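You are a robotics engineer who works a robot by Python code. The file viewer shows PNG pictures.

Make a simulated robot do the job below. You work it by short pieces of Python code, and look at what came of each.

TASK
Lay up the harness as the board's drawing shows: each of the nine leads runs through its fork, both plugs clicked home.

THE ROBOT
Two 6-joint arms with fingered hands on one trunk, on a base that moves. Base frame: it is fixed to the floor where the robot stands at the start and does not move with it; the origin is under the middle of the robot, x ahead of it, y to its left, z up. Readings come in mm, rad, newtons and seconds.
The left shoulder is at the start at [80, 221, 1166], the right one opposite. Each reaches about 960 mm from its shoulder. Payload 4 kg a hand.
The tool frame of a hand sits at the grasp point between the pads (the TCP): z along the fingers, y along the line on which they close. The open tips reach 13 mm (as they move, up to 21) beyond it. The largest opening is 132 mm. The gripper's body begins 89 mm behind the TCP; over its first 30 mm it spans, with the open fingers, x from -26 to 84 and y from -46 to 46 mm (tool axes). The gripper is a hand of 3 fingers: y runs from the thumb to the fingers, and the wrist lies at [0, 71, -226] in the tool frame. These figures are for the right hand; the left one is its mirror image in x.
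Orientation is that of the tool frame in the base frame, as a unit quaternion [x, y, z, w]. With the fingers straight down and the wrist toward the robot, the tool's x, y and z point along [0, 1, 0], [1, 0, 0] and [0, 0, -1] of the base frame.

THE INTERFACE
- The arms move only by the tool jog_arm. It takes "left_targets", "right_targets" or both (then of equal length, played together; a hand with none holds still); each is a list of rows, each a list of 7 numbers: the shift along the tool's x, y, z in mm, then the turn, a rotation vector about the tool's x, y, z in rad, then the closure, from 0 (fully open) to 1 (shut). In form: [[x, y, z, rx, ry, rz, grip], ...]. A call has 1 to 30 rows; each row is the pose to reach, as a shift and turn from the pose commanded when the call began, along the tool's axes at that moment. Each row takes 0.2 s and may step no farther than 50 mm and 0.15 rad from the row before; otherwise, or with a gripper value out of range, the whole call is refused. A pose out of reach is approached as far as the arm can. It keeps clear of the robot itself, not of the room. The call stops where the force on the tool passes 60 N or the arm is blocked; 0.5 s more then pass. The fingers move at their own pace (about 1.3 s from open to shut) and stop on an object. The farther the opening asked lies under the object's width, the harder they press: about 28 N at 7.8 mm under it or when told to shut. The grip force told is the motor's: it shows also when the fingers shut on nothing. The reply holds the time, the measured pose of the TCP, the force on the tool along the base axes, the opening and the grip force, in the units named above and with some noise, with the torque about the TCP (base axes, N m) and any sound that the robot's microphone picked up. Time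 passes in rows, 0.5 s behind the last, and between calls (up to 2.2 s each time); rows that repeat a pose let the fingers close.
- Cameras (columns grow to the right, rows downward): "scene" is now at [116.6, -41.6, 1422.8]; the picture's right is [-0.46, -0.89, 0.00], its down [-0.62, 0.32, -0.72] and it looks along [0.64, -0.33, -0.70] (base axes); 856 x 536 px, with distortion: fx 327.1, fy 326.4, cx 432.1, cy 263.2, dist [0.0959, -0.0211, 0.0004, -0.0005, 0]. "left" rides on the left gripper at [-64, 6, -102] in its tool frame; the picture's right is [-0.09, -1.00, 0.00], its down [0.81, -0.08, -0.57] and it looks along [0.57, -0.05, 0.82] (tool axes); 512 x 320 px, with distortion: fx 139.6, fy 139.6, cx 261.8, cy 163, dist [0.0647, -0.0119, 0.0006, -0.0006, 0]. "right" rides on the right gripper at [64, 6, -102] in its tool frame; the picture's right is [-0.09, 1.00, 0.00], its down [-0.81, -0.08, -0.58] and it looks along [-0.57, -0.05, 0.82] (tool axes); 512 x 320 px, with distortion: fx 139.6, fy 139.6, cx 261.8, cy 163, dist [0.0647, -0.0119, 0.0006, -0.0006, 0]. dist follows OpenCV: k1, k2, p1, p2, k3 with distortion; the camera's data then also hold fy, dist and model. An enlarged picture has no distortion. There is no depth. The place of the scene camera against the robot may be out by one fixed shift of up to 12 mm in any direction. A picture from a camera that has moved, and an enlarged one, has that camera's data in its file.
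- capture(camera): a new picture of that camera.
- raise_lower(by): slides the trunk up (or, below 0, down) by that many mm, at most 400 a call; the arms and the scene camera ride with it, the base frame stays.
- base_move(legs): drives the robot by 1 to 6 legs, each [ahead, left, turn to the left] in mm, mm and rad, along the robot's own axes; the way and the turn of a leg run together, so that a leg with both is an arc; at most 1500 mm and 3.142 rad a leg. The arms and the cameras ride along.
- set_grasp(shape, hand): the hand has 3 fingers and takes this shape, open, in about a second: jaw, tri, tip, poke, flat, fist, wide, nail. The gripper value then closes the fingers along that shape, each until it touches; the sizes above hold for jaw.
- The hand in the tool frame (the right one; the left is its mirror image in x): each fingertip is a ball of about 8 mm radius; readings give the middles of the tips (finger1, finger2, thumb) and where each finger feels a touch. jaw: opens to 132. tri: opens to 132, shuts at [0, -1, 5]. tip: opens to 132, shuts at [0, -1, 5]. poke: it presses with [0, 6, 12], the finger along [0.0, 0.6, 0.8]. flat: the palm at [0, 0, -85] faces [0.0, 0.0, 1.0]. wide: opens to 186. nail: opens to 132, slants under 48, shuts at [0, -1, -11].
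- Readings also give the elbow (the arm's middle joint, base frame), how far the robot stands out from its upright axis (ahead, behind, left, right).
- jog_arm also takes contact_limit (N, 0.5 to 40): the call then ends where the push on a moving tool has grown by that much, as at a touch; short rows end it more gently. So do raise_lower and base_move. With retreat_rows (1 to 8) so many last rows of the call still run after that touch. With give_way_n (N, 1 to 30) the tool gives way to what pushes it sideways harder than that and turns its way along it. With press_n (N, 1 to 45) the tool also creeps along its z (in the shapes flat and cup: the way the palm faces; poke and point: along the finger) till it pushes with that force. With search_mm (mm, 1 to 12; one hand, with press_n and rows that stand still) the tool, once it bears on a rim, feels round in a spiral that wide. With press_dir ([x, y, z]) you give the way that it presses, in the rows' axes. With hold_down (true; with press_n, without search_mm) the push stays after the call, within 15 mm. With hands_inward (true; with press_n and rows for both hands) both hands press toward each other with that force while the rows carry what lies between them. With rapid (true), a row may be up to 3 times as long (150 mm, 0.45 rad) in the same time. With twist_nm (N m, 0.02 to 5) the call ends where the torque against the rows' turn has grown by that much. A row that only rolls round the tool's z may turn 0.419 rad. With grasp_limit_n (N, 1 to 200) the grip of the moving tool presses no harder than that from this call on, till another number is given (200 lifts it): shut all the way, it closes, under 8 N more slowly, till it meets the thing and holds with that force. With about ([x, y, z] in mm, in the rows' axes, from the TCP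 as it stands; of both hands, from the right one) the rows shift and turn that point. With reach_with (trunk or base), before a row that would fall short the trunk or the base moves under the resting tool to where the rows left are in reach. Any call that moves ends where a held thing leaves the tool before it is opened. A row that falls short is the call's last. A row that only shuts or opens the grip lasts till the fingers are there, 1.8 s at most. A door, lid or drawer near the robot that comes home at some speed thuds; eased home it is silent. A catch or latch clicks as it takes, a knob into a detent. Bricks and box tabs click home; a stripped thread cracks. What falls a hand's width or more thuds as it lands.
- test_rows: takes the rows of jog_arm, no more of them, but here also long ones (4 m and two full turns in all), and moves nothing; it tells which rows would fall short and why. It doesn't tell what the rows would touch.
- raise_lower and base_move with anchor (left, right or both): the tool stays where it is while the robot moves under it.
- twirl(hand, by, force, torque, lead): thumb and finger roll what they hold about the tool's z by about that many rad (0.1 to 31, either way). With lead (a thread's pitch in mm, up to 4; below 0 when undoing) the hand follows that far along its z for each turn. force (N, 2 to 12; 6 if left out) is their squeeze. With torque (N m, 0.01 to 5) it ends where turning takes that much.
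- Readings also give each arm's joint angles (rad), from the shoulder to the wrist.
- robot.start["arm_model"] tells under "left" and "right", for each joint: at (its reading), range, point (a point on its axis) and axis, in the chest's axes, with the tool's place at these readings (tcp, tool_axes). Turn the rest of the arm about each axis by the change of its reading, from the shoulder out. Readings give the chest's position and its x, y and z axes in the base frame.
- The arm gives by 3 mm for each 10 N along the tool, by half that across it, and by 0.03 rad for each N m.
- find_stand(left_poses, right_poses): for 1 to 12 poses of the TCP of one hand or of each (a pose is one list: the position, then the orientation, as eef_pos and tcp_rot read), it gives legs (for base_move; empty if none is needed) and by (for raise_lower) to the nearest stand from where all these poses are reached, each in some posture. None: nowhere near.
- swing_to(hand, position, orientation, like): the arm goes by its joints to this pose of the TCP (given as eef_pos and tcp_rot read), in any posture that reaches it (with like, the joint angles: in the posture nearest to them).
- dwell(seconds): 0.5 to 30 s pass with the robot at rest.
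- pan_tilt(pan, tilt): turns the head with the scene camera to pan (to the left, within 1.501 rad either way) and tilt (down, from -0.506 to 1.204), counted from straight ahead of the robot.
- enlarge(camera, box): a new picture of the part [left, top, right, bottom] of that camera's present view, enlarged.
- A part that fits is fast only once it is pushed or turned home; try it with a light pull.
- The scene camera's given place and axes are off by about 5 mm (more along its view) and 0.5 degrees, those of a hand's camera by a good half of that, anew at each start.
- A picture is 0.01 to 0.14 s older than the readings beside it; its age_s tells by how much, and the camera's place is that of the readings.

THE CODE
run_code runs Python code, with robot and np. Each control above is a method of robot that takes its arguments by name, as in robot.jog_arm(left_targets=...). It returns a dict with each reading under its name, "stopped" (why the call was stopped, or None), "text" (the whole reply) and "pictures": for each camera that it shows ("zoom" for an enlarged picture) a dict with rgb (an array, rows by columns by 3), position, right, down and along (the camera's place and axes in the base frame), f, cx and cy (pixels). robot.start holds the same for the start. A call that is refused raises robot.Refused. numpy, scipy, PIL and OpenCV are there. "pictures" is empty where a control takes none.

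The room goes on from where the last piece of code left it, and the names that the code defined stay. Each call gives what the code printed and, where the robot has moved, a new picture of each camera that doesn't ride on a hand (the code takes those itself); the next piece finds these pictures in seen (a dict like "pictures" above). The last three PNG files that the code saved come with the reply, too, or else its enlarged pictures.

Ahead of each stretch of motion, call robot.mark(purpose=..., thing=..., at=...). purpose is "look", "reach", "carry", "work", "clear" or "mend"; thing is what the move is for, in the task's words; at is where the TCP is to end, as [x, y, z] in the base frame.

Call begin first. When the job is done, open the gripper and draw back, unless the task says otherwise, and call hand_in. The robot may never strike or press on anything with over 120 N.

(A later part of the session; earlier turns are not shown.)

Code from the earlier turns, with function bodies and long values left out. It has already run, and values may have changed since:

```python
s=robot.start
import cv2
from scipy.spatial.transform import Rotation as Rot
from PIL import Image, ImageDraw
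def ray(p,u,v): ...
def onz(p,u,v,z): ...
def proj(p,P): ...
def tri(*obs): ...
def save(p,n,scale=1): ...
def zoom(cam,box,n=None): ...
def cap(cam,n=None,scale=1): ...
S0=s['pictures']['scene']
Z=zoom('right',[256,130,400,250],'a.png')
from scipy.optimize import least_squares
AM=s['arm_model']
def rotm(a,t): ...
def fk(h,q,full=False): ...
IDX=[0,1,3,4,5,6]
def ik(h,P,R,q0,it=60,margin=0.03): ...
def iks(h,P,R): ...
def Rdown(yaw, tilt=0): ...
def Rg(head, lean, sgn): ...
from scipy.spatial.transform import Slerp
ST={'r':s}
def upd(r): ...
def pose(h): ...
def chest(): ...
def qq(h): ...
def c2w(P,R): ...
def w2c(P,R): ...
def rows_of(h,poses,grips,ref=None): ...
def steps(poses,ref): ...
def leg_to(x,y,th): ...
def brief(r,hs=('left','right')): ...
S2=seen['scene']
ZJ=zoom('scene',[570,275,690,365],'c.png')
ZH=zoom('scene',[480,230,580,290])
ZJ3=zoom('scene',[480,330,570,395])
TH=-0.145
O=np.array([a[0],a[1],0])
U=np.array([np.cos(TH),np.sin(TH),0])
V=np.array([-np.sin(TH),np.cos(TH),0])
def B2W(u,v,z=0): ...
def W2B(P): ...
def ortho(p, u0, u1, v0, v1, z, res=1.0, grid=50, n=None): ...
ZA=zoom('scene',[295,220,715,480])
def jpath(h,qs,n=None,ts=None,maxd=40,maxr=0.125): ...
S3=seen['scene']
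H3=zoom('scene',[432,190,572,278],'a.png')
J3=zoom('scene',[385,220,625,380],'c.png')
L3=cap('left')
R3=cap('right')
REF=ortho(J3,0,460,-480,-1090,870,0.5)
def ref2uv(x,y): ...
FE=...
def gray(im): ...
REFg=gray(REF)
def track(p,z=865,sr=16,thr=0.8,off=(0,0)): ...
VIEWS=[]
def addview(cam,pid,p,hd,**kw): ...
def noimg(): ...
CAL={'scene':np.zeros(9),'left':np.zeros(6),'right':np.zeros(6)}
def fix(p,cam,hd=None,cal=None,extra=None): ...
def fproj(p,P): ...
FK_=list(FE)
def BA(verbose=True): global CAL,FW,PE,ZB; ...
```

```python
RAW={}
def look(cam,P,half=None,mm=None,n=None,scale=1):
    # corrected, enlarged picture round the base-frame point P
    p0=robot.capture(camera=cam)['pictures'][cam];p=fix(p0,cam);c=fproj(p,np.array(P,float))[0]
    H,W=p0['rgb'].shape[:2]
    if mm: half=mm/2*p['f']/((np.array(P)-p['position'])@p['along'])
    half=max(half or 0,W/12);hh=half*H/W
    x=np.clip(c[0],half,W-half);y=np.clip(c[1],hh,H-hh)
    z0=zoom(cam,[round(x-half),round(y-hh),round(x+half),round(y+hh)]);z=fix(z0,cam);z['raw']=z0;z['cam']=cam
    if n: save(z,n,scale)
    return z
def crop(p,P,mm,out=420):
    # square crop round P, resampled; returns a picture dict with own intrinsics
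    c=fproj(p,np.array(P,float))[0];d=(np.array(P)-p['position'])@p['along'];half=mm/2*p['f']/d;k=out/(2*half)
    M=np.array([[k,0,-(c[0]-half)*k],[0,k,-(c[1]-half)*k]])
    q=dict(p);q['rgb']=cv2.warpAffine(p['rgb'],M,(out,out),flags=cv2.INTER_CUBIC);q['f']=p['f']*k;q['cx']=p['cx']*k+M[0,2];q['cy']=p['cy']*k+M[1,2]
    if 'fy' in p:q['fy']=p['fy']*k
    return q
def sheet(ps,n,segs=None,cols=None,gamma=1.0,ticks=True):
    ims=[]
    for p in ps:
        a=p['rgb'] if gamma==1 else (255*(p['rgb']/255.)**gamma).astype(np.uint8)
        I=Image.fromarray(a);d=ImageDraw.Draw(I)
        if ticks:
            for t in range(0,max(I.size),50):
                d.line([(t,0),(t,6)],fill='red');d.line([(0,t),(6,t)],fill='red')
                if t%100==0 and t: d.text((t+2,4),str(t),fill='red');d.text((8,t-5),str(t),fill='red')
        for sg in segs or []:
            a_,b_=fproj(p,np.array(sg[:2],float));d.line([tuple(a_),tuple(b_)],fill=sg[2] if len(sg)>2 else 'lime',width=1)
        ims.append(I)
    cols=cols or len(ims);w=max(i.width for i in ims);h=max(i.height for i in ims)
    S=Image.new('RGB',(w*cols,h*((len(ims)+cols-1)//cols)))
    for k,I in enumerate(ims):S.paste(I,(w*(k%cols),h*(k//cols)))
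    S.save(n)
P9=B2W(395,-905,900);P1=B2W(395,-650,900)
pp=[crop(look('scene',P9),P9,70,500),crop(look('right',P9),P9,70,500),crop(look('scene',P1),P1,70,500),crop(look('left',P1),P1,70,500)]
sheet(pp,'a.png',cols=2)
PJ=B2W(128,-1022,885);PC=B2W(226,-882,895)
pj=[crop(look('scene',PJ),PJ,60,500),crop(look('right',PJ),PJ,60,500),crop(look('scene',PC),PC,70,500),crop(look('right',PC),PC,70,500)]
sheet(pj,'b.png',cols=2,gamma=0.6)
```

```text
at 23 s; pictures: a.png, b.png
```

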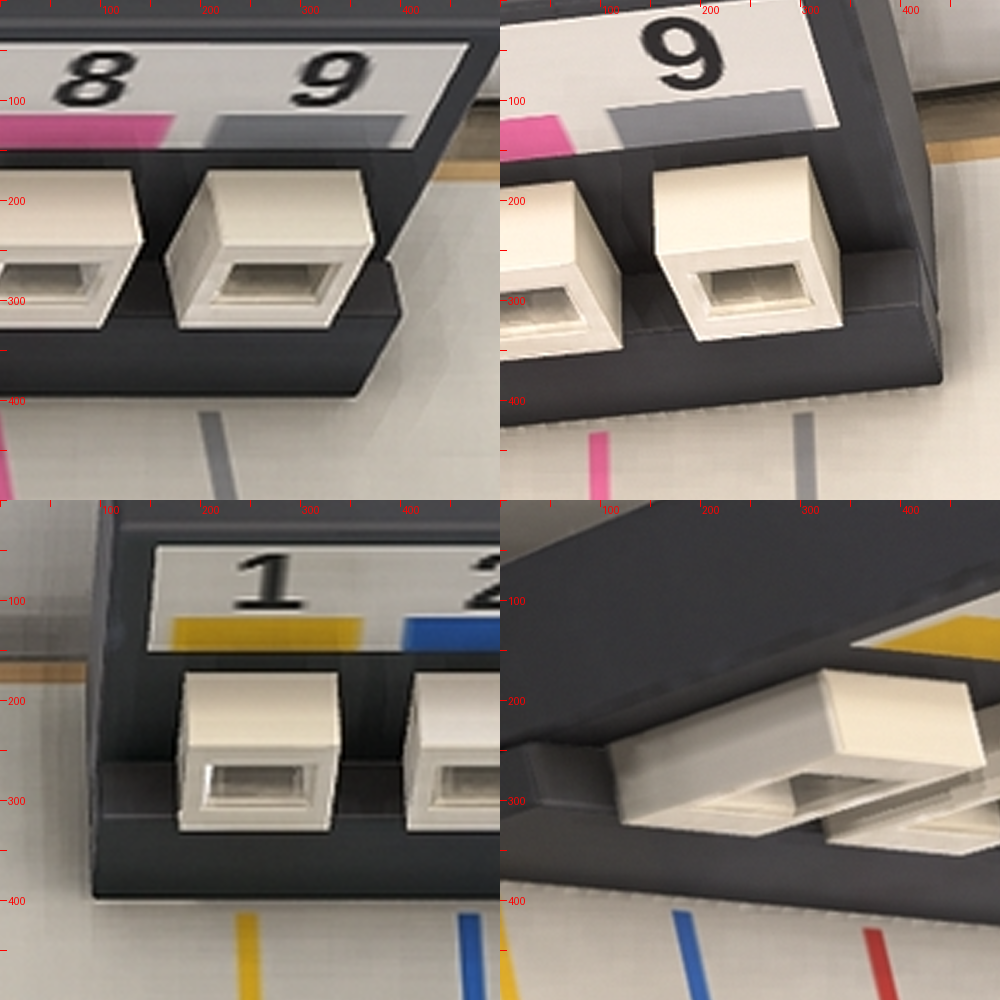

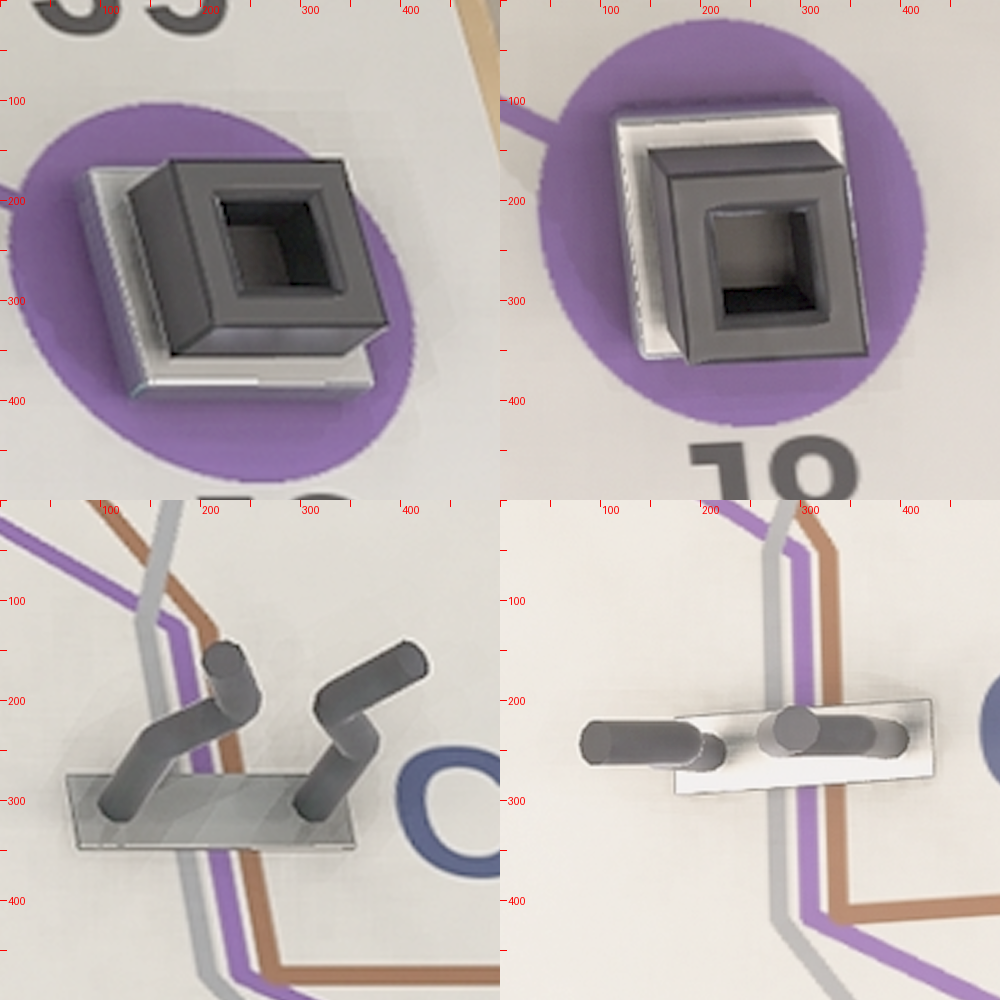

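```python
def T2(a,b,pa,pb):
    X,e=tri((a,*pa),(b,*pb));return W2B(X),e
print('port9')
for n,a,b in(('tbl',(209,171),(153,172)),('tbr',(360,171),(308,156)),('tfl',(221,245),(156,257)),('tfr',(375,244),(312,242)),('bfl',(179,328),(199,341)),('bfr',(329,327),(343,325)),('hole tl',(230,264),(188,272)),('hole br',(322,308),(317,306))): print(n,*T2(pp[0],pp[1],a,b))
print('port1')
for n,a,b in(('tbl',(186,173),(324,169)),('tbr',(338,173),(468,184)),('tfl',(187,245),(339,252)),('tfr',(341,245),(484,263)),('bfl',(179,330),(122,324)),('bfr',(330,330),(256,336))): print(n,*T2(pp[2],pp[3],a,b))
print('J8')
for n,a,b in(('tl',(168,161),(167,180)),('tr',(343,160),(344,167)),('br',(388,323),(368,354)),('bl',(213,324),(190,363)),('htl',(219,201),(209,213)),('htr',(309,200),(305,208)),('hbr',(335,286),(317,313)),('hbl',(246,287),(222,317))): print(n,*T2(pj[0],pj[1],a,b))
print('forkC')
for n,a,b in(('topL',(222,160),(96,243)),('topR',(409,160),(296,228))): print(n,*T2(pj[2],pj[3],a,b))
def onu(p,x,y,u):
    o,d=ray(p,x,y);t=(u-(o-O)@U)/(d@U);return W2B(o+t*d)
for xy in((118,308),(157,242),(243,201),(222,160),(312,308),(361,244),(332,205),(409,160)): print(onu(pj[2],*xy,227))
PW=B2W(615,-485,865);PK=B2W(128,-345,865)
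pq=[crop(look('scene',PW),PW,70,500),crop(look('left',PW),PW,70,500),crop(look('scene',PK),PK,70,500),crop(look('left',PK),PK,70,500)]
sheet(pq,'a.png',cols=2,gamma=0.8)
```

```text
port9
tbl [ 398.13 -895.51  914.37] [0.1, 0.1]
tbr [ 398.22 -916.49  914.29] [0.1, 0.1]
tfl [ 386.11 -895.4   913.65] [0.2, 0.2]
tfr [ 385.9  -916.48  914.02] [0.3, 0.3]
bfl [ 386.32 -895.62  893.17] [0.1, 0.1]
bfr [ 386.22 -916.52  893.71] [0.1, 0.1]
hole tl [ 386.79 -898.32  908.42] [0.0, 0.0]
hole br [ 386.06 -913.92  898.85] [0.0, 0.0]
port1
tbl [ 398.76 -640.39  913.3 ] [0.1, 0.1]
tbr [ 398.68 -661.46  913.38] [0.0, 0.0]
tfl [ 386.8  -640.18  913.06] [0.0, 0.0]
tfr [ 387.1  -661.42  913.  ] [0.2, 0.2]
bfl [ 386.58 -640.22  892.5 ] [0.0, 0.0]
bfr [ 386.85 -661.46  892.23] [0.0, 0.0]
J8
tl [  137.54 -1012.35   889.68] [0.1, 0.1]
tr [  137.81 -1033.4    889.42] [0.3, 0.3]
br [  117.47 -1033.37   889.54] [0.2, 0.2]
bl [  117.38 -1012.73   889.35] [0.1, 0.1]
htl [  133.09 -1017.43   888.49] [0.5, 0.5]
htr [  133.19 -1028.56   888.34] [0.3, 0.3]
hbr [  122.07 -1028.19   889.52] [0.3, 0.3]
hbl [  122.02 -1017.34   889.53] [0.5, 0.5]
forkC
topL [ 226.99 -870.33  921.41] [0.0, 0.0]
topR [ 227.14 -896.02  921.12] [0.1, 0.1]
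[ 227.   -869.77  873.53]
[ 227.   -868.97  895.48]
[ 227.   -877.04  908.66]
[ 227.   -870.29  921.47]
[ 227.   -897.58  873.56]
[ 227.   -897.8   894.87]
[ 227.   -889.77  907.41]
[ 227.   -895.84  921.51]
at 23 s; pictures: a.png
```

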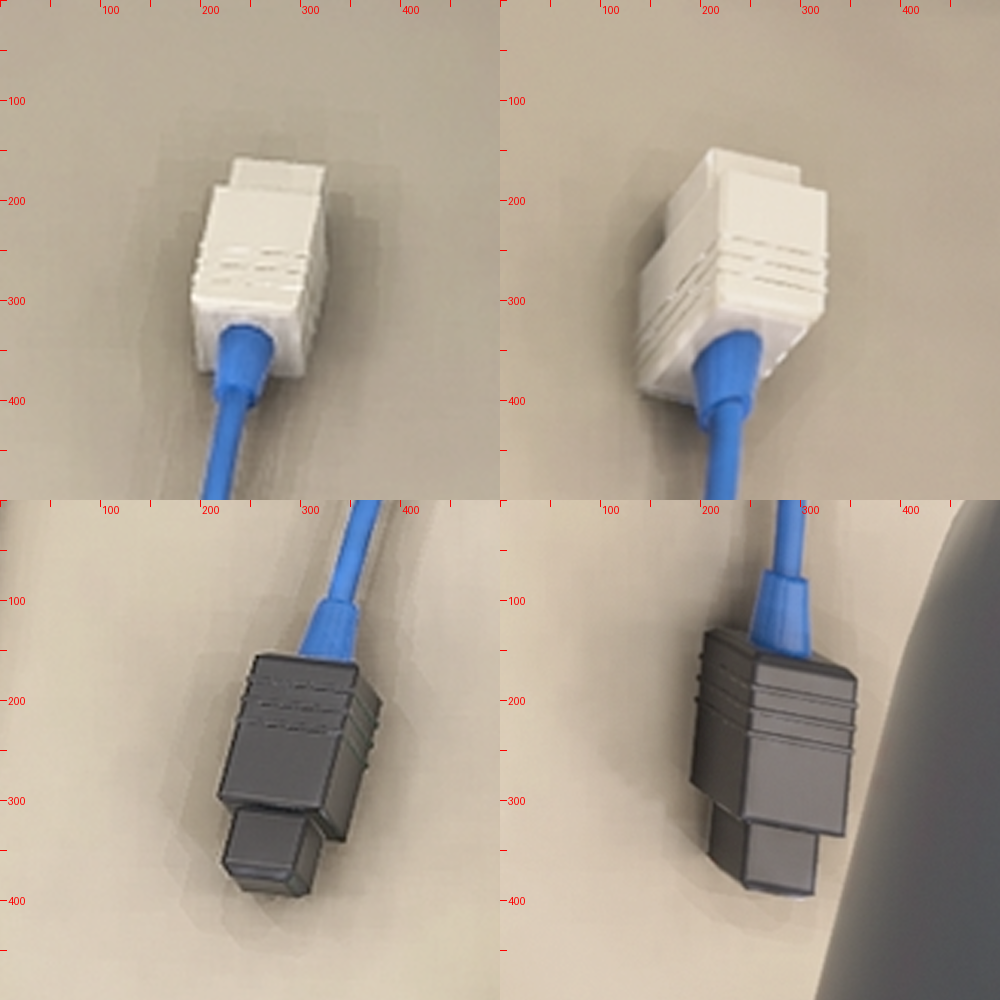

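```python
print('white')
for n,a,b in(('tfl',(215,185),(220,172)),('tfr',(316,191),(325,189)),('tbl',(193,303),(216,304)),('tbr',(297,309),(324,316)),('bbl',(199,372),(139,388)),('nose tl',(234,158),(212,149)),('nose tr',(326,166),(300,165))): print(n,*T2(pq[0],pq[1],a,b))
print('black')
for n,a,b in(('tbl',(257,155),(253,154)),('tbr',(358,166),(356,172)),('tfl',(219,799),(245,820)),('tfr',(319,810),(346,835)),('nose tl',(223,861),(246,881)),('nose tr',(294,869),(315,889))):
    a=(a[0],a[1]%500);b=(b[0],b[1]%500);print(n,*T2(pq[2],pq[3],a,b))
print(W2B(onz(pq[2],344,340,856)),W2B(onz(pq[3],191,284,856)),W2B(onz(pq[3],206,132,856)))
```

```text
white
tfl [ 625.2  -479.81  866.98] [0.1, 0.1]
tfr [ 623.14 -494.14  867.99] [0.1, 0.1]
tbl [ 603.41 -477.77  866.52] [0.3, 0.3]
tbr [ 601.75 -492.29  867.59] [0.0, 0.0]
bbl [ 603.55 -477.36  853.32] [0.4, 0.4]
nose tl [ 633.2  -481.87  863.99] [0.0, 0.0]
nose tr [ 632.07 -494.84  863.93] [0.2, 0.2]
black
tbl [ 141.12 -344.67  867.11] [0.0, 0.0]
tbr [ 139.44 -359.23  867.51] [0.1, 0.1]
tfl [ 119.91 -342.53  868.02] [0.0, 0.0]
tfr [ 118.46 -356.71  868.06] [0.1, 0.1]
nose tl [ 111.61 -343.63  865.96] [0.2, 0.2]
nose tr [ 110.72 -353.57  865.53] [0.0, 0.0]
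[ 117.92 -357.39  856.  ] [ 120.55 -340.81  856.  ] [ 141.09 -343.44  856.  ]
at 23 s; pictures: none, as the robot has not moved
```

```python
GEO={}
for h in AM:
    P,R,pts,axs=fk(h,np.zeros(7),True)
    GEO[h]=dict(wt=R.T@(pts[5]-P),S=pts[1],E=pts[3],W=pts[5],a1=axs[0],a5=axs[4],a6=axs[5],R=R,p1=pts[0])
    print(h,GEO[h]['wt'],pts[1],pts[3],pts[5],axs[[0,1,3,4,5,6]].round(2).tolist())
def aik(h,P,R,br=-1):
    g=GEO[h];Wc=P+R@g['wt'];d=Wc-g['S']
    az=np.arctan2(d[1],d[0]);q1=az*np.sign(g['a1'][2]);r=np.hypot(d[0],d[1]);z=d[2]
    e=g['E']-g['S'];w=g['W']-g['E'];l1=np.hypot(e[0],e[2]);l2=np.hypot(w[0],w[2]);b1=np.arctan2(e[0],-e[2]);b2=np.arctan2(w[0],-w[2])
    D=np.hypot(r,z);c=(D*D-l1*l1-l2*l2)/(2*l1*l2)
    if abs(c)>1: return None
    el=np.arccos(c);t1=np.arctan2(r,-z)-np.arctan2(l2*np.sin(el),l1+l2*np.cos(el))
    q2=t1-b1;q4=el+b1-b2
    Ra=rotm([0,0,1],az)@rotm([0,-1,0],q2+q4)
    a=g['a5'];b=g['a6']-a*(a@g['a6']);b/=np.linalg.norm(b);Bm=np.stack([np.cross(b,a),b,a],1)
    M=Bm.T@Ra.T@R@g['R'].T@Bm
    q6=br*np.arccos(np.clip(M[2,2],-1,1));sn=np.sin(q6)+1e-12
    q5=np.arctan2(M[1,2]/sn,M[0,2]/sn);q7=np.arctan2(M[2,1]/sn,-M[2,0]/sn)
    return np.array([q1,q2,0,q4,q5,q6,q7])
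RG=np.array(AM['left']['range'])
def marg(q):
    if q is None: return -9
    m=min((q-RG[:,0])[IDX].min(),(RG[:,1]-q)[IDX].min())
    return min(m,q[3]-0.3,abs(q[5])-0.15)
print(aik('right',*w2c(*pose('right'))),qq('right'));print(aik('left',*w2c(*pose('left'))),qq('left'))
def show(h,Ps,Rs,dzs):
    for dz in dzs:
        print(dz,[ [round(float(marg(aik(h,np.array([*P,dz]),R))),2) for R in Rs] for P in Ps])
print('right, near black, lean toward robot 0,.2,.4,.6')
for y in(100,200,300):
    print('y',y);show('right',[(300,y),(380,y),(460,y)],[Rg(np.pi,t,1) for t in(0,.2,.4,.6)],(-500,-560,-620,-700))
print('left, far white lean .6 .8 1.0');show('left',[(750,150),(800,150),(850,150),(900,150)],[Rg(0,t,1) for t in(.6,.8,1.0)],(-400,-450,-500,-560,-620))
```

```text
left [  -0.06   70.69 -225.64] [ 77.05 220.09   0.5 ] [ 115.93  220.3  -374.47] [  78.82  220.51 -716.53] [[-0.0, -0.0, 1.0], [0.0, -1.0, -0.0], [0.0, -1.0, -0.0], [-0.0, -0.0, 1.0], [0.0, -1.0, -0.0], [-0.0, -0.0, 1.0]]
right [   0.04   70.68 -225.53] [  77.1 -221.5    0.2] [ 116.02 -221.33 -374.66] [  78.96 -221.03 -716.7 ] [[0.0, 0.0, -1.0], [-0.0, -1.0, -0.0], [-0.0, -1.0, -0.0], [0.0, 0.0, -1.0], [0.0, -1.0, -0.0], [0.0, 0.0, -1.0]]
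[ 0.72 -0.04  0.    2.06  1.06 -1.81  0.94] [ 0.73 -0.04  0.    2.06  1.06 -1.82  0.93]
[ 0.73 -0.05  0.    2.06  1.06 -1.82  0.93] [ 0.73 -0.05  0.    2.06  1.06 -1.82  0.92]
right, near black, lean toward robot 0,.2,.4,.6
y 100
-500 [[0.5, 0.45, 0.36, 0.29], [0.52, 0.41, 0.32, 0.26], [0.51, 0.4, 0.33, 0.28]]
-560 [[0.6, 0.59, 0.49, 0.4], [0.67, 0.54, 0.44, 0.37], [0.65, 0.53, 0.45, 0.41]]
-620 [[0.69, 0.69, 0.61, 0.52], [0.82, 0.68, 0.57, 0.5], [0.79, 0.67, 0.59, 0.16]]
-700 [[0.77, 0.85, 0.79, 0.66], [0.84, 0.85, 0.61, 0.15], [0.74, 0.5, -9.0, -9.0]]
y 200
-500 [[0.39, 0.38, 0.36, 0.34], [0.54, 0.51, 0.49, 0.44], [0.65, 0.57, 0.51, 0.46]]
-560 [[0.46, 0.47, 0.47, 0.47], [0.62, 0.61, 0.6, 0.56], [0.76, 0.7, 0.55, -9.0]]
-620 [[0.53, 0.57, 0.59, 0.63], [0.71, 0.72, 0.68, 0.34], [0.79, 0.57, 0.11, -9.0]]
-700 [[0.66, 0.75, 0.59, 0.19], [0.69, 0.52, 0.02, -9.0], [0.35, -9.0, -9.0, -9.0]]
y 300
-500 [[0.32, 0.33, 0.33, 0.35], [0.47, 0.48, 0.49, 0.42], [0.63, 0.58, 0.18, -9.0]]
-560 [[0.38, 0.42, 0.45, 0.51], [0.55, 0.58, 0.47, -9.0], [0.59, 0.29, -9.0, -9.0]]
-620 [[0.46, 0.53, 0.54, 0.11], [0.65, 0.45, -9.0, -9.0], [0.24, -9.0, -9.0, -9.0]]
-700 [[0.48, 0.26, -9.0, -9.0], [-9.0, -9.0, -9.0, -9.0], [-9.0, -9.0, -9.0, -9.0]]
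left, far white lean .6 .8 1.0
-400 [[0.59, 0.76, 0.91], [0.67, 0.82, 0.87], [0.59, 0.76, 0.81], [-9.0, 0.34, 0.48]]
-450 [[0.69, 0.86, 0.82], [0.77, 0.91, 0.78], [0.42, 0.61, 0.67], [-9.0, -9.0, 0.21]]
-500 [[0.79, 0.9, 0.74], [0.64, 0.76, 0.7], [0.1, 0.39, 0.45], [-9.0, -9.0, -9.0]]
-560 [[0.73, 0.78, 0.64], [0.36, 0.49, 0.5], [-9.0, -9.0, -9.0], [-9.0, -9.0, -9.0]]
-620 [[0.43, 0.5, 0.46], [-9.0, -9.0, -9.0], [-9.0, -9.0, -9.0], [-9.0, -9.0, -9.0]]
at 23 s; pictures: none, as the robot has not moved
```

```python
cH3=fix(H3,'scene',-0.148);cZH=fix(ZH,'scene',0);cS3=fix(S3,'scene',-0.148);cS2=fix(S2,'scene',0);cJ3=fix(J3,'scene',-0.148)
for n,a,b in(('hdr top front L',(101,191),(97,272)),('hdr top back L',(101,145),(69,231)),('hdr top front R',(757,191),(758,114))): print(n,*T2(cH3,cZH,a,b))
for n,a,b in(('sign TL',(432,83),(458,165)),('sign TR',(606,78),(567,143)),('sign BR',(571,224),(571,246)),('panel TL',(202,25),(280,155)),('panel TR',(680,25),(597,110))): print(n,*T2(cS3,cS2,a,b))
print('base',W2B([84.1,-445,0]))
JP={}
for k,xy in dict(J1=(124,255),J2=(121,346),J3=(160,445),J4=(349,445),J5=(461,445),J6=(571,445),J7=(760,445),J8=(776,346),J9=(749,255)).items():
    JP[k]=W2B(onz(cJ3,*xy,889.5));print(k,JP[k])
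def box(c,ax,sz,col='lime'):
    # wireframe segments; ax columns are the box axes; sz = (lo,hi) per axis
    import itertools
    C={i:np.array(c)+ax@np.array([sz[k][i[k]] for k in range(3)]) for i in itertools.product((0,1),repeat=3)}
    return [(C[i],C[tuple(1 if m==k else i[m] for m in range(3))],col) for i in C for k in range(3) if i[k]==0]
AXB=np.stack([U,V,[0,0,1]],1)
ps=[];sg=[]
for k in JP:
    P=B2W(*JP[k]);ps.append(crop(look('scene',P),P,40,280));sg+=box(P,AXB,[(-10.5,10.5),(-10.5,10.5),(0,0)])
sheet(ps,'a.png',sg,cols=3,gamma=0.6)
```

```text
hdr top front L [ 399.28 -628.41  945.97] [0.4, 0.4]
hdr top back L [ 425.89 -629.31  944.36] [0.3, 0.3]
hdr top front R [ 402.39 -929.5   941.64] [0.3, 0.3]
sign TL [ 629.36 -585.17 1185.47] [2.4, 2.4]
sign TR [  639.54 -1000.92  1187.32] [0.3, 0.3]
sign BR [  459.63 -1014.06   850.54] [0.8, 0.8]
panel TL [ 713.03  -64.84 1251.85] [0.1, 0.1]
panel TR [  708.86 -1145.12  1255.81] [2.4, 2.4]
base [-263.94 -578.17    0.  ]
J1 [ 200.5  -534.46  889.5 ]
J2 [ 126.97 -534.21  889.5 ]
J3 [  53.63 -564.01  889.5 ]
J4 [  53.53 -698.6   889.5 ]
J5 [  53.46 -778.5   889.5 ]
J6 [  53.4  -857.08  889.5 ]
J7 [  53.29 -992.33  889.5 ]
J8 [  126.87 -1023.1    889.5 ]
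J9 [  200.71 -1021.35   889.5 ]
at 23 s; pictures: a.png
```

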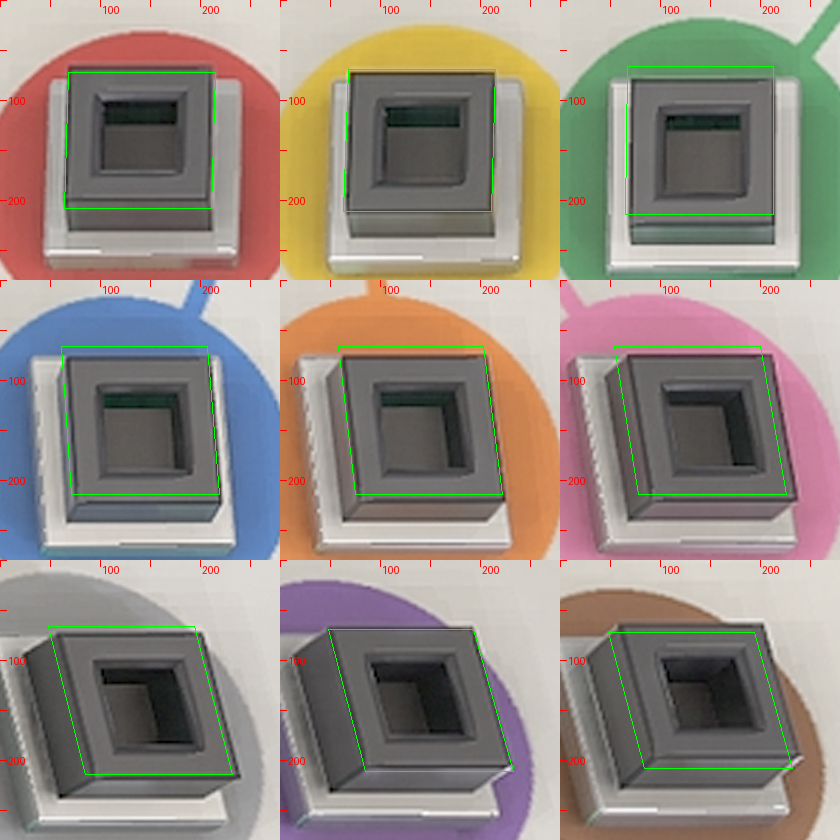

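```python
VC=-778.6
JP={k:np.array([u,VC+v,889.5]) for k,(u,v) in dict(J1=(201.8,244.3),J2=(127.1,244.3),J3=(52.2,214.6),J4=(52.2,79.7),J5=(52.2,0),J6=(52.2,-79.8),J7=(52.4,-214.6),J8=(127.3,-244.4),J9=(202,-244.4)).items()}
PORT={i:np.array([386.5,-778.4+31.9*(5-i),903.2]) for i in range(1,10)}
FORK={'A':np.array([227,VC+105,871.]),'B':np.array([227,VC,871.]),'C':np.array([227,VC-105,871.])}
ZTAB=853.0
BW=7.3
def plugboxes(kind):
    return [[(-11,11),(-BW,BW),(-BW,BW)],[(11,21),(-6.5,6.5),(-3.6,3.6)] if kind=='w' else [(11,20),(-5,5),(-5,5)]]
def plugR(yaw): return rotm([0,0,1],yaw)   # x = nose, z = top
def inbox_hit(o,P,b):
    d=o-P;b=np.array(b,float)+np.array([.15,-.15])
    with np.errstate(divide='ignore',invalid='ignore'):
        t0=(b[:,0]-P)/d;t1=(b[:,1]-P)/d
    lo=np.minimum(t0,t1).max(-1);hi=np.maximum(t0,t1).min(-1)
    return (hi>np.maximum(lo,0))
def edgepts(kind,c,R,cam,occl=None):
    o=R.T@(cam-c);out=[];bs=plugboxes(kind)
    for bi,b in enumerate(bs):
        for k in range(3):
            a1,a2=[m for m in range(3) if m!=k]
            for i in(0,1):
                for j in(0,1):
                    if bi==1 and k!=0 and (i if a1==0 else j)==0: continue
                    n=max(3,int((b[k][1]-b[k][0])/1.2));P=np.zeros((n,3));P[:,k]=np.linspace(b[k][0]+1,b[k][1]-1,n);P[:,a1]=b[a1][i];P[:,a2]=b[a2][j]
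                    vis=~inbox_hit(o,P,bs[0])&~inbox_hit(o,P,bs[1])&~inbox_hit(o,P,[(-21,-11),(-4,4),(-4,4)])
                    e=np.zeros(3);e[k]=1
                    out+=[(p,e) for p in P[vis]]
    P=np.array([a for a,b in out]);E=np.array([b for a,b in out])
    if occl:
        keep=np.ones(len(P),bool);Pw=c+P@R.T
        for sc_,r_ in occl:
            d=cam-Pw;d/=np.linalg.norm(d,axis=1)[:,None];t=np.maximum(((sc_-Pw)*d).sum(1),0)
            keep&=np.linalg.norm(Pw+d*t[:,None]-sc_,axis=1)>r_
        P,E=P[keep],E[keep]
    return P,E
def gradimg(p,sig):
    a=cv2.GaussianBlur((p['rgb']/255.).astype(np.float32)**0.5,(0,0),sig)
    return cv2.Sobel(a,cv2.CV_32F,1,0),cv2.Sobel(a,cv2.CV_32F,0,1)
def samp(G,xy): return cv2.remap(G,xy[...,0].astype(np.float32),xy[...,1].astype(np.float32),cv2.INTER_LINEAR)
def fitplug(ps,kind,c,R,free=(0,1,5),rng=(3,2,1.2,0.8,0.6),occl=None,prior=None,coarse=0):
    # free: indexes of (dx,dy,dz,rx,ry,rz) in the plug's own axes
    c=np.array(c,float);Gs=[];free=list(free)
    for p in ps:
        k=p['f']/((c-p['position'])@p['along']);Gs.append(gradimg(p,max(0.8,0.22*k)))
    def setup(p,c,R):
        P,E=edgepts(kind,c,R,p['position'],occl);a=fproj(p,c+P@R.T);b=fproj(p,c+(P+E)@R.T);t=b-a;ln=np.linalg.norm(t,axis=1);t/=ln[:,None]
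        return P,a,np.c_[-t[:,1],t[:,0]],p['f']/((c-p['position'])@p['along'])
    if coarse:
        best=(-1,)
        for dyaw in np.arange(-0.3,0.31,0.06):
            Rr=R@rotm([0,0,1],dyaw);g=np.arange(-coarse,coarse+.1,0.7);D=np.array([[a,b,0] for a in g for b in g])@R.T;sc_=0
            for p,(gx,gy) in zip(ps,Gs):
                P,a,n,k=setup(p,c,Rr);sh=fproj(p,c+D)-fproj(p,c);xy=a[None]+sh[:,None]
                sc_=sc_+np.sqrt(np.linalg.norm(samp(gx,xy)*n[None,:,0,None]+samp(gy,xy)*n[None,:,1,None],axis=2)).mean(1)
            i=sc_.argmax()
            if sc_[i]>best[0]:best=(sc_[i],c+D[i],Rr)
        _,c,R=best;rng=[r for r in rng if r<1.5]
    c0,R0_=c.copy(),R.copy()
    for rg in rng:
        obs=[]
        for p,(gx,gy) in zip(ps,Gs):
            P,a,n,k=setup(p,c,R);tt=np.linspace(-rg,rg,31)*k;xy=a[:,None]+n[:,None]*tt[None,:,None]
            g=np.linalg.norm(samp(gx,xy)*n[:,None,0,None]+samp(gy,xy)*n[:,None,1,None],axis=2);i=(g*np.exp(-(tt/k/rg)**2*.5)).argmax(1);w=g[np.arange(len(i)),i]
            ok=(i>0)&(i<30)&(w>0.02);obs.append((p,P[ok],(a+n*tt[i][:,None])[ok],n[ok],np.sqrt(np.minimum(w[ok],0.2)/0.2),k))
        def mk(x):
            d=np.zeros(6);d[free]=x;return c+R@d[:3],R@Rot.from_rotvec(d[3:]/15).as_matrix()
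        def res(x):
            cc,RR=mk(x);r=[((fproj(p,cc+P@RR.T)-q)*n).sum(1)*w/k/0.25 for p,P,q,n,w,k in obs if len(P)]
            return np.concatenate(r+[x/3])
        sol=least_squares(res,np.zeros(len(free)),loss='cauchy');c,R=mk(sol.x)
    return c,R,float(np.median(np.abs(sol.fun))*.25)
def plugsegs(kind,c,R,col='lime'): return sum([box(c,R,b,col) for b in plugboxes(kind)],[])
def yawB(R): return (np.arctan2(R[1,0],R[0,0])-TH+np.pi)%(2*np.pi)-np.pi
save(cS3,'a.png');ZP=fix(zoom('scene',[195,150,435,385]),'scene');ortho(ZP,0,730,10,-600,866,0.7,50,'a.png');
```

```text
at 23 s; pictures: a.png
```

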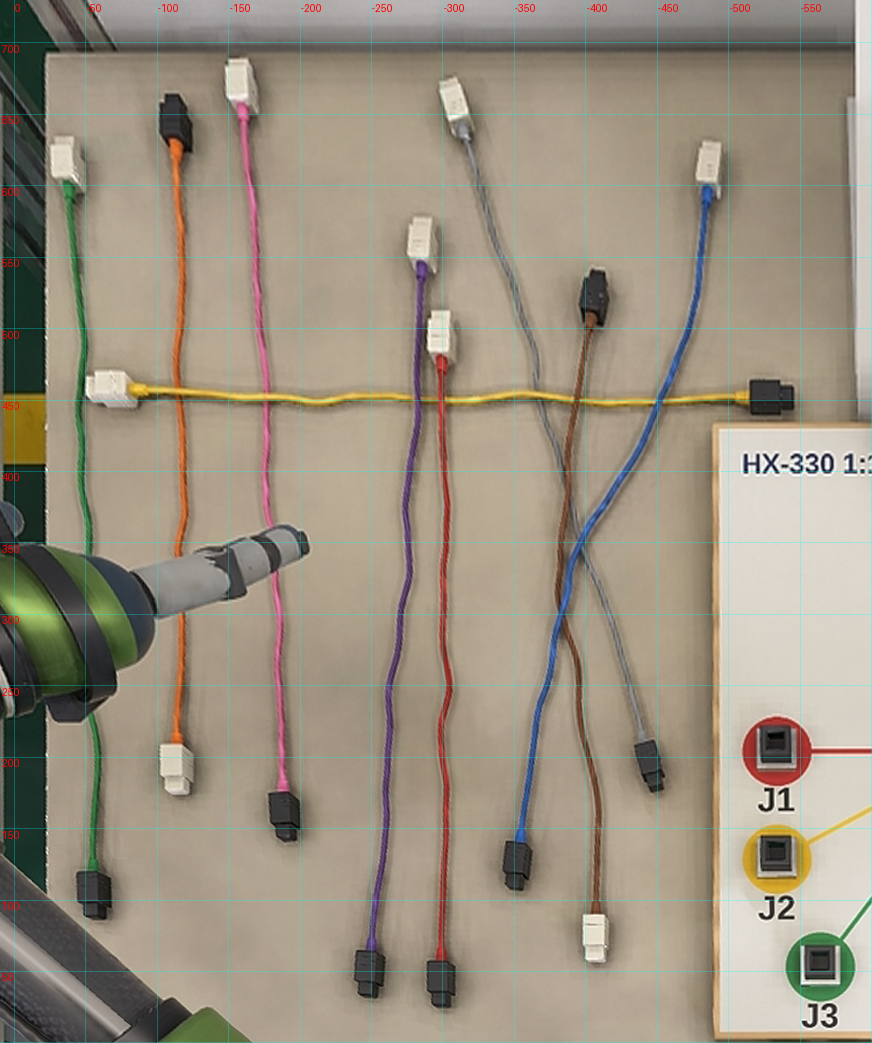

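```python
pi=np.pi
G0={('green','w'):(614,-35,.1),('green','k'):(107,-54,pi),('orange','k'):(645,-111,.05),('orange','w'):(196,-112,pi+.05),('pink','w'):(668,-157,.1),('pink','k'):(162,-188,pi+.08),
('purple','w'):(560,-284,0),('purple','k'):(52,-248,pi-.08),('red','w'):(493,-297,0),('red','k'):(45,-298,pi),('grey','w'):(655,-309,.28),('grey','k'):(197,-444,pi+.3),
('brown','k'):(521,-405,-.08),('brown','w'):(78,-406,pi),('blue','w'):(613,-486,-.1),('blue','k'):(130,-351,pi-.11),('yellow','w'):(458,-70,pi/2),('yellow','k'):(452,-526,-pi/2)}
PL={k:(B2W(u,v,ZTAB+BW),plugR(TH+y)) for k,(u,v,y) in G0.items()}
def refit(keys,cams=('scene',),n='a.png',coarse=4,size=200,cols=6,free=(0,1,5)):
    ims=[];sg=[]
    for k in keys:
        c,R=PL[k];ps=[look(cm,c,mm=70) for cm in cams]
        c2,R2,e=fitplug(ps,k[1],c,R,free=free,coarse=coarse);PL[k]=(c2,R2)
        print(k,W2B(c2),round(yawB(R2),3),'moved',(W2B(c2)-W2B(c)).round(1),'err',round(e,2))
        ims+=[crop(p,c2+R2[:,0]*3,52,size) for p in ps];sg+=plugsegs(k[1],c2,R2)
    if n: sheet(ims,n,sg,cols=min(cols,len(ims)),gamma=0.8,ticks=False)
refit(list(PL))
```

```text
('green', 'w') [614.96 -34.56 860.3 ] 0.036 moved [1.  0.4 0. ] err 0.15
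('green', 'k') [109.47 -52.11 860.3 ] -3.101 moved [2.5 1.9 0. ] err 0.14
('orange', 'k') [ 645.05 -109.94  860.3 ] -0.006 moved [0.1 1.1 0. ] err 0.15
('orange', 'w') [ 197.78 -110.76  860.3 ] 3.14 moved [1.8 1.2 0. ] err 0.15
('pink', 'w') [ 670.04 -156.76  860.3 ] 0.05 moved [2.  0.2 0. ] err 0.15
('pink', 'k') [ 164.85 -186.36  860.3 ] -3.059 moved [2.8 1.6 0. ] err 0.21
('purple', 'w') [ 558.87 -284.02  860.3 ] -0.056 moved [-1.1 -0.   0. ] err 0.14
('purple', 'k') [  53.94 -246.36  860.3 ] 3.073 moved [1.9 1.6 0. ] err 0.19
('red', 'w') [ 493.43 -297.74  860.3 ] -0.003 moved [ 0.4 -0.7  0. ] err 0.16
('red', 'k') [  46.97 -296.57  860.3 ] -3.134 moved [2.  1.4 0. ] err 0.16
('grey', 'w') [ 656.3  -308.94  860.3 ] 0.297 moved [1.3 0.1 0. ] err 0.13
('grey', 'k') [ 199.93 -443.63  860.3 ] -2.883 moved [2.9 0.4 0. ] err 0.15
('brown', 'k') [ 523.27 -404.97  860.3 ] -0.158 moved [2.3 0.  0. ] err 0.14
('brown', 'w') [  79.03 -405.82  860.3 ] 3.134 moved [1.  0.2 0. ] err 0.13
('blue', 'w') [ 612.21 -486.    860.3 ] -0.099 moved [-0.8 -0.   0. ] err 0.14
('blue', 'k') [ 130.23 -350.5   860.3 ] 3.032 moved [0.2 0.5 0. ] err 0.22
('yellow', 'w') [461.57 -68.51 860.3 ] 1.573 moved [3.6 1.5 0. ] err 0.1
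('yellow', 'k') [ 455.81 -525.65  860.3 ] -1.565 moved [3.8 0.4 0. ] err 0.12
at 23 s; pictures: a.png
```

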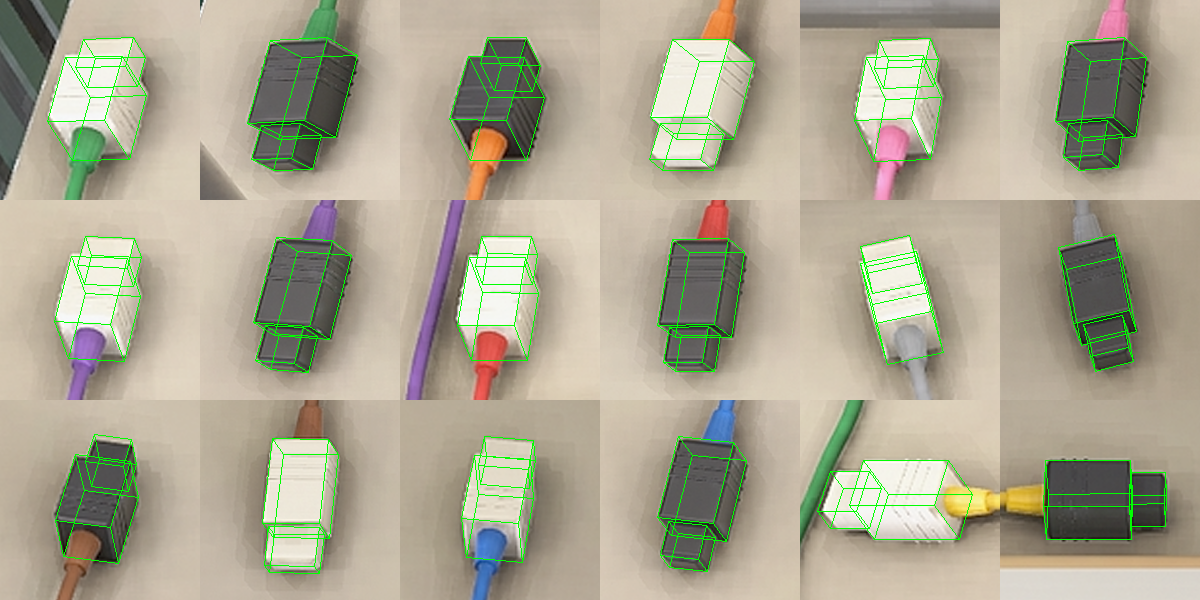

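```python
rs=[robot.capture(camera='right') for i in range(4)]
print([ (list(r.keys())[:6], r['pictures']['right']['position'], r.get('right_eef_pos')) for r in rs][:4])
def envh(B):
    # height of the room at bench coordinates (n,3)
    u,v=B[:,0],B[:,1];h=np.zeros(len(B))
    h=np.where((u>-5)&(v>-1185),ZTAB+15,h)
    h=np.where((u>0)&(u<440)&(v<-485)&(v>-1070),ZB,h)
    for k,j in JP.items(): h=np.where((abs(u-j[0])<14)&(abs(v-j[1])<14),935 if k in DONE else 890,h)
    for j in FORK.values(): h=np.where((abs(u-j[0])<6)&(abs(v-j[1])<18),924,h)
    h=np.where((u>384)&(u<430)&(v<-626)&(v>-932),915,h);h=np.where((u>397)&(u<430)&(v<-626)&(v>-932),946,h)
    h=np.where((u>445)&(v<-575)&(v>-1015),np.maximum(h,np.minimum(853+(u-445)*1.8,1190)),h)
    h=np.where(u>700,1260,h);h=np.where((u>0)&(v>10),900,h)
    return h
DONE=set()
_d=np.array([[0,0,-1],[1,0,0],[-1,0,0],[0,1,0],[0,-1,0],[.7,0,-.7],[-.7,0,-.7],[0,.7,-.7],[0,-.7,-.7]])
def spheres(h,P,R,q=None,C=None,w=25):
    sx=1 if h=='right' else -1
    L=[([0,w,5],8),([0,-w,5],8),([0,w+12,-35],12),([0,-w-12,-35],12),([0,25,-100],28),([0,-25,-100],28),([0,10,-140],45),([0,45,-185],45),([0,71,-226],52),([64*sx,6,-106],22),([40*sx,6,-115],18)]
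    S=[(P+R@np.array(a),r) for a,r in L]
    if q is not None:
        _,_,pts,_=fk(h,q,True);c,Cm=C or chest();E=c+Cm@pts[3];W=c+Cm@pts[5];Sh=c+Cm@pts[1]
        S+=[(E+(W-E)*t,r) for t,r in((0,62),(.3,52),(.55,40),(.8,45))]+[(Sh+(E-Sh)*t,58) for t in(.4,.7)]
    return S
def clear(S):
    out=[]
    for c,r in S:
        pts=c+_d*r;B=np.c_[(pts-O)@U,(pts-O)@V,pts[:,2]];out.append((B[:,2]-envh(B)).min())
    return np.array(out)
def curve(h,wps,n=None,vmax=40,wmax=0.12,start=None,ease=True):
    # wps: list of (P,R); smooth path from the present pose
    W=[start or pose(h)]+list(wps)
    seg=[max(np.linalg.norm(b[0]-a[0])/vmax,Rot.from_matrix(a[1].T@b[1]).magnitude()/wmax,1e-3) for a,b in zip(W,W[1:])]
    t=np.r_[0,np.cumsum(np.array(seg)**0.8)];t/=t[-1]
    from scipy.interpolate import PchipInterpolator
    fp=PchipInterpolator(t,np.array([w[0] for w in W]));fr=Slerp(t,Rot.from_matrix([w[1] for w in W]))
    N=n or max(1,int(np.ceil(sum(seg))))
    while True:
        s_=np.linspace(0,1,N+1)[1:]
        if ease and N>3: s_=0.6*s_+0.4*(3*s_**2-2*s_**3)
        s_=np.clip(s_,0,1)
        path=list(zip(fp(s_),fr(s_).as_matrix()));d,a=steps(path,W[0])
        if n or (d<=min(48,vmax*1.25) and a<=min(.145,wmax*1.22)): return path
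        N+=1
def chk(L=None,Rr=None,C=None,verbose=True,w=25):
    c,Cm=C or chest();SS={};ok=True
    for h,path in(('left',L),('right',Rr)):
        pth=path or [pose(h)];qs=[aik(h,Cm.T@(P-c),Cm.T@R) for P,R in pth];m=[marg(q) for q in qs]
        SS[h]=[spheres(h,P,R,q,(c,Cm),w) for (P,R),q in zip(pth,qs)]
        if path:
            cl=np.array([clear(S[:11]) for S in SS[h]]);ca=min([clear(S[11:]).min() for S in SS[h] if len(S)>11] or [0])
            good=[q for q in qs if q is not None];jump=max([np.abs(a-b).max() for a,b in zip(good,good[1:])] or [0])
            if verbose: print(h,len(pth),'rows; joint margin %.2f@%d'%(min(m),np.argmin(m)),'jump %.2f'%jump,'clear tips %.0f@%d fingers %.0f body %.0f cam %.0f arm %.0f'%(cl[:,:2].min(),cl[:,:2].min(1).argmin(),cl[:,2:4].min(),cl[:,4:9].min(),cl[:,9:].min(),ca),'q_end',qs[-1])
            ok&=min(m)>0.02 and cl[:,4:].min()>5 and ca>5 and jump<0.6
    n=max(len(SS['left']),len(SS['right']));dm=[]
    for i in range(n):
        a=SS['left'][min(i,len(SS['left'])-1)];b=SS['right'][min(i,len(SS['right'])-1)]
        A=np.array([x[0] for x in a]);Bb=np.array([x[0] for x in b])
        dm.append((np.linalg.norm(A[:,None]-Bb[None],axis=2)-np.array([x[1] for x in a])[:,None]-np.array([x[1] for x in b])[None]).min())
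    if verbose: print('arm-arm %.0f@%d'%(min(dm),np.argmin(dm)))
    return ok and min(dm)>5
GR={'left':0.,'right':0.}
def mkrows(h,path,g=None):
    n=len(path)
    gs=[GR[h]]*n if g is None else ([g]*n if np.isscalar(g) else list(g))
    return rows_of(h,path,gs)
def args_(L,Rr,gl,gr):
    n=max(len(L or []),len(Rr or []));a={}
    if L: a['left_targets']=mkrows('left',L,gl)
    if Rr: a['right_targets']=mkrows('right',Rr,gr)
    for k in a: a[k]+= [a[k][-1]]*(n-len(a[k]))
    return a
def test(L=None,Rr=None,gl=None,gr=None):
    t=robot.test_rows(**args_(L,Rr,gl,gr))['text'];t='\n'.join(l for l in t.split('\n') if 'fingertips at' not in l);print('test:',t);return t.startswith('every')
BASEKEYS=set(s.keys())
def jog(L=None,Rr=None,gl=None,gr=None,quiet=False,**kw):
    a=args_(L,Rr,gl,gr);r=upd(robot.jog_arm(**a,**kw))
    hs=[h for h in('left','right') if h+'_targets' in a]
    for h in hs: GR[h]=a[h+'_targets'][-1][6]
    if not quiet: rep(r,hs,{'left':L,'right':Rr})
    return r
def rep(r,hs=('left','right'),tg={}):
    ex=[l for l in r['text'].split('\n') if l.split(':')[0] not in BASEKEYS]
    print('t',r.get('t'),'stopped',r.get('stopped'),ex)
    for h in hs:
        P,R=pose(h);f=np.array(r[h+'_contact_force'])
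        print(' ',h,W2B(P).round(1),'F(uvz)',(AXB.T@f).round(1),'w',r[h+'_grip_width'],'g',r[h+'_grasp_force'],*(('miss',(AXB.T@(P-tg[h][-1][0])).round(1),round(Rot.from_matrix(R.T@tg[h][-1][1]).magnitude(),3)) if tg.get(h) else ()))
def mark(pu,th,P): robot.mark(purpose=pu,thing=th,at=[round(float(a),1) for a in P])
UP=np.array([0,0,1.])
def grasp_pose(key,lean,sgn,back=3.5,up=1.5,tip=(0,-1,6)):
    c,Rp=PL[key];R=Rg(np.arctan2(Rp[1,0],Rp[0,0]),lean,sgn)
    return c-Rp[:,0]*back+UP*up-R@np.array(tip,float),R
Pg,Rk=grasp_pose(('blue','k'),0.5,1)
q1=aik('right',*w2c(Pg+UP*60,Rk));print(q1)
pr=jpath('right',[q1]);print([W2B(p[0]).round() for p in pr])
chk(None,pr);test(None,pr+[(Pg,Rk)]);noimg()
```

```text
[(['stopped', 'text', 'taken', 'pictures'], array([ 499.5, -897.7, 1161.9]), None), (['stopped', 'text', 'taken', 'pictures'], array([ 499.5, -897.7, 1161.9]), None), (['stopped', 'text', 'taken', 'pictures'], array([ 499.5, -897.7, 1161.9]), None), (['stopped', 'text', 'taken', 'pictures'], array([ 499.5, -897.7, 1161.9]), None)]
[-0.72  0.5   0.    1.1   0.8  -1.36  2.51]
[array([ 253., -941., 1034.]), array([ 266., -920., 1022.]), array([ 279., -897., 1012.]), array([ 289., -873., 1001.]), array([ 298., -847.,  992.]), array([ 306., -819.,  983.]), array([ 311., -790.,  975.]), array([ 314., -760.,  967.]), array([ 315., -729.,  960.]), array([ 313., -698.,  954.]), array([ 309., -665.,  948.]), array([ 303., -633.,  943.]), array([ 294., -600.,  939.]), array([ 283., -567.,  936.]), array([ 270., -534.,  933.]), array([ 253., -502.,  930.]), array([ 235., -470.,  929.]), array([ 214., -439.,  927.]), array([ 190., -409.,  927.]), array([ 165., -380.,  927.]), array([ 137., -353.,  927.])]
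right 21 rows; joint margin 0.21@0 jump 0.07 clear tips 41@16 fingers 73 body 119 cam 99 arm 181 q_end [-0.72  0.5   0.    1.1   0.8  -1.36  2.51]
arm-arm 74@20
test: every row is in reach
at 23 s; pictures: scene, z.png
```

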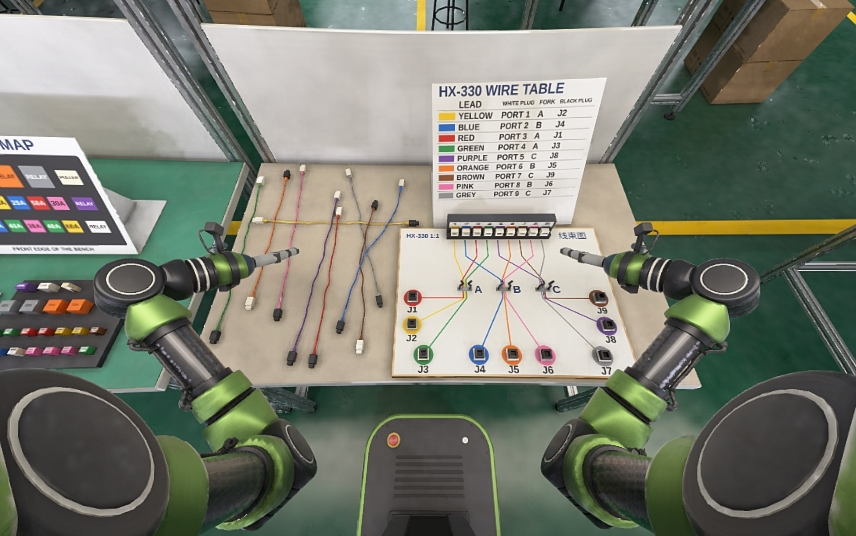

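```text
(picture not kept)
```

```python
mark('reach','black plug of the blue lead',Pg)
r=jog(None,pr,gr=np.minimum(np.linspace(0.06,1.2,len(pr)),0.75));print(r['right_fingertips'],r['right_shape'])
c=PL[('blue','k')][0]
a=cap('right','a.png',2);b=look('scene',pose('right')[0],mm=250,n='b.png')
```

```text
t 28.4 stopped None ["right joints allow a turn about the tool's z of: [0.349, -1.047]"]
  right [ 136.3 -352.8  927.7] F(uvz) [-0.1  0.1  0.2] w 33.5 g 0.0 miss [-0.6 -0.   0.9] 0.005
[[12.3, 24.7, 5.4], [-12.2, 25.2, 5.4], [0.1, -26.1, 3.9]] tip
at 28 s; pictures: scene, a.png, b.png
```

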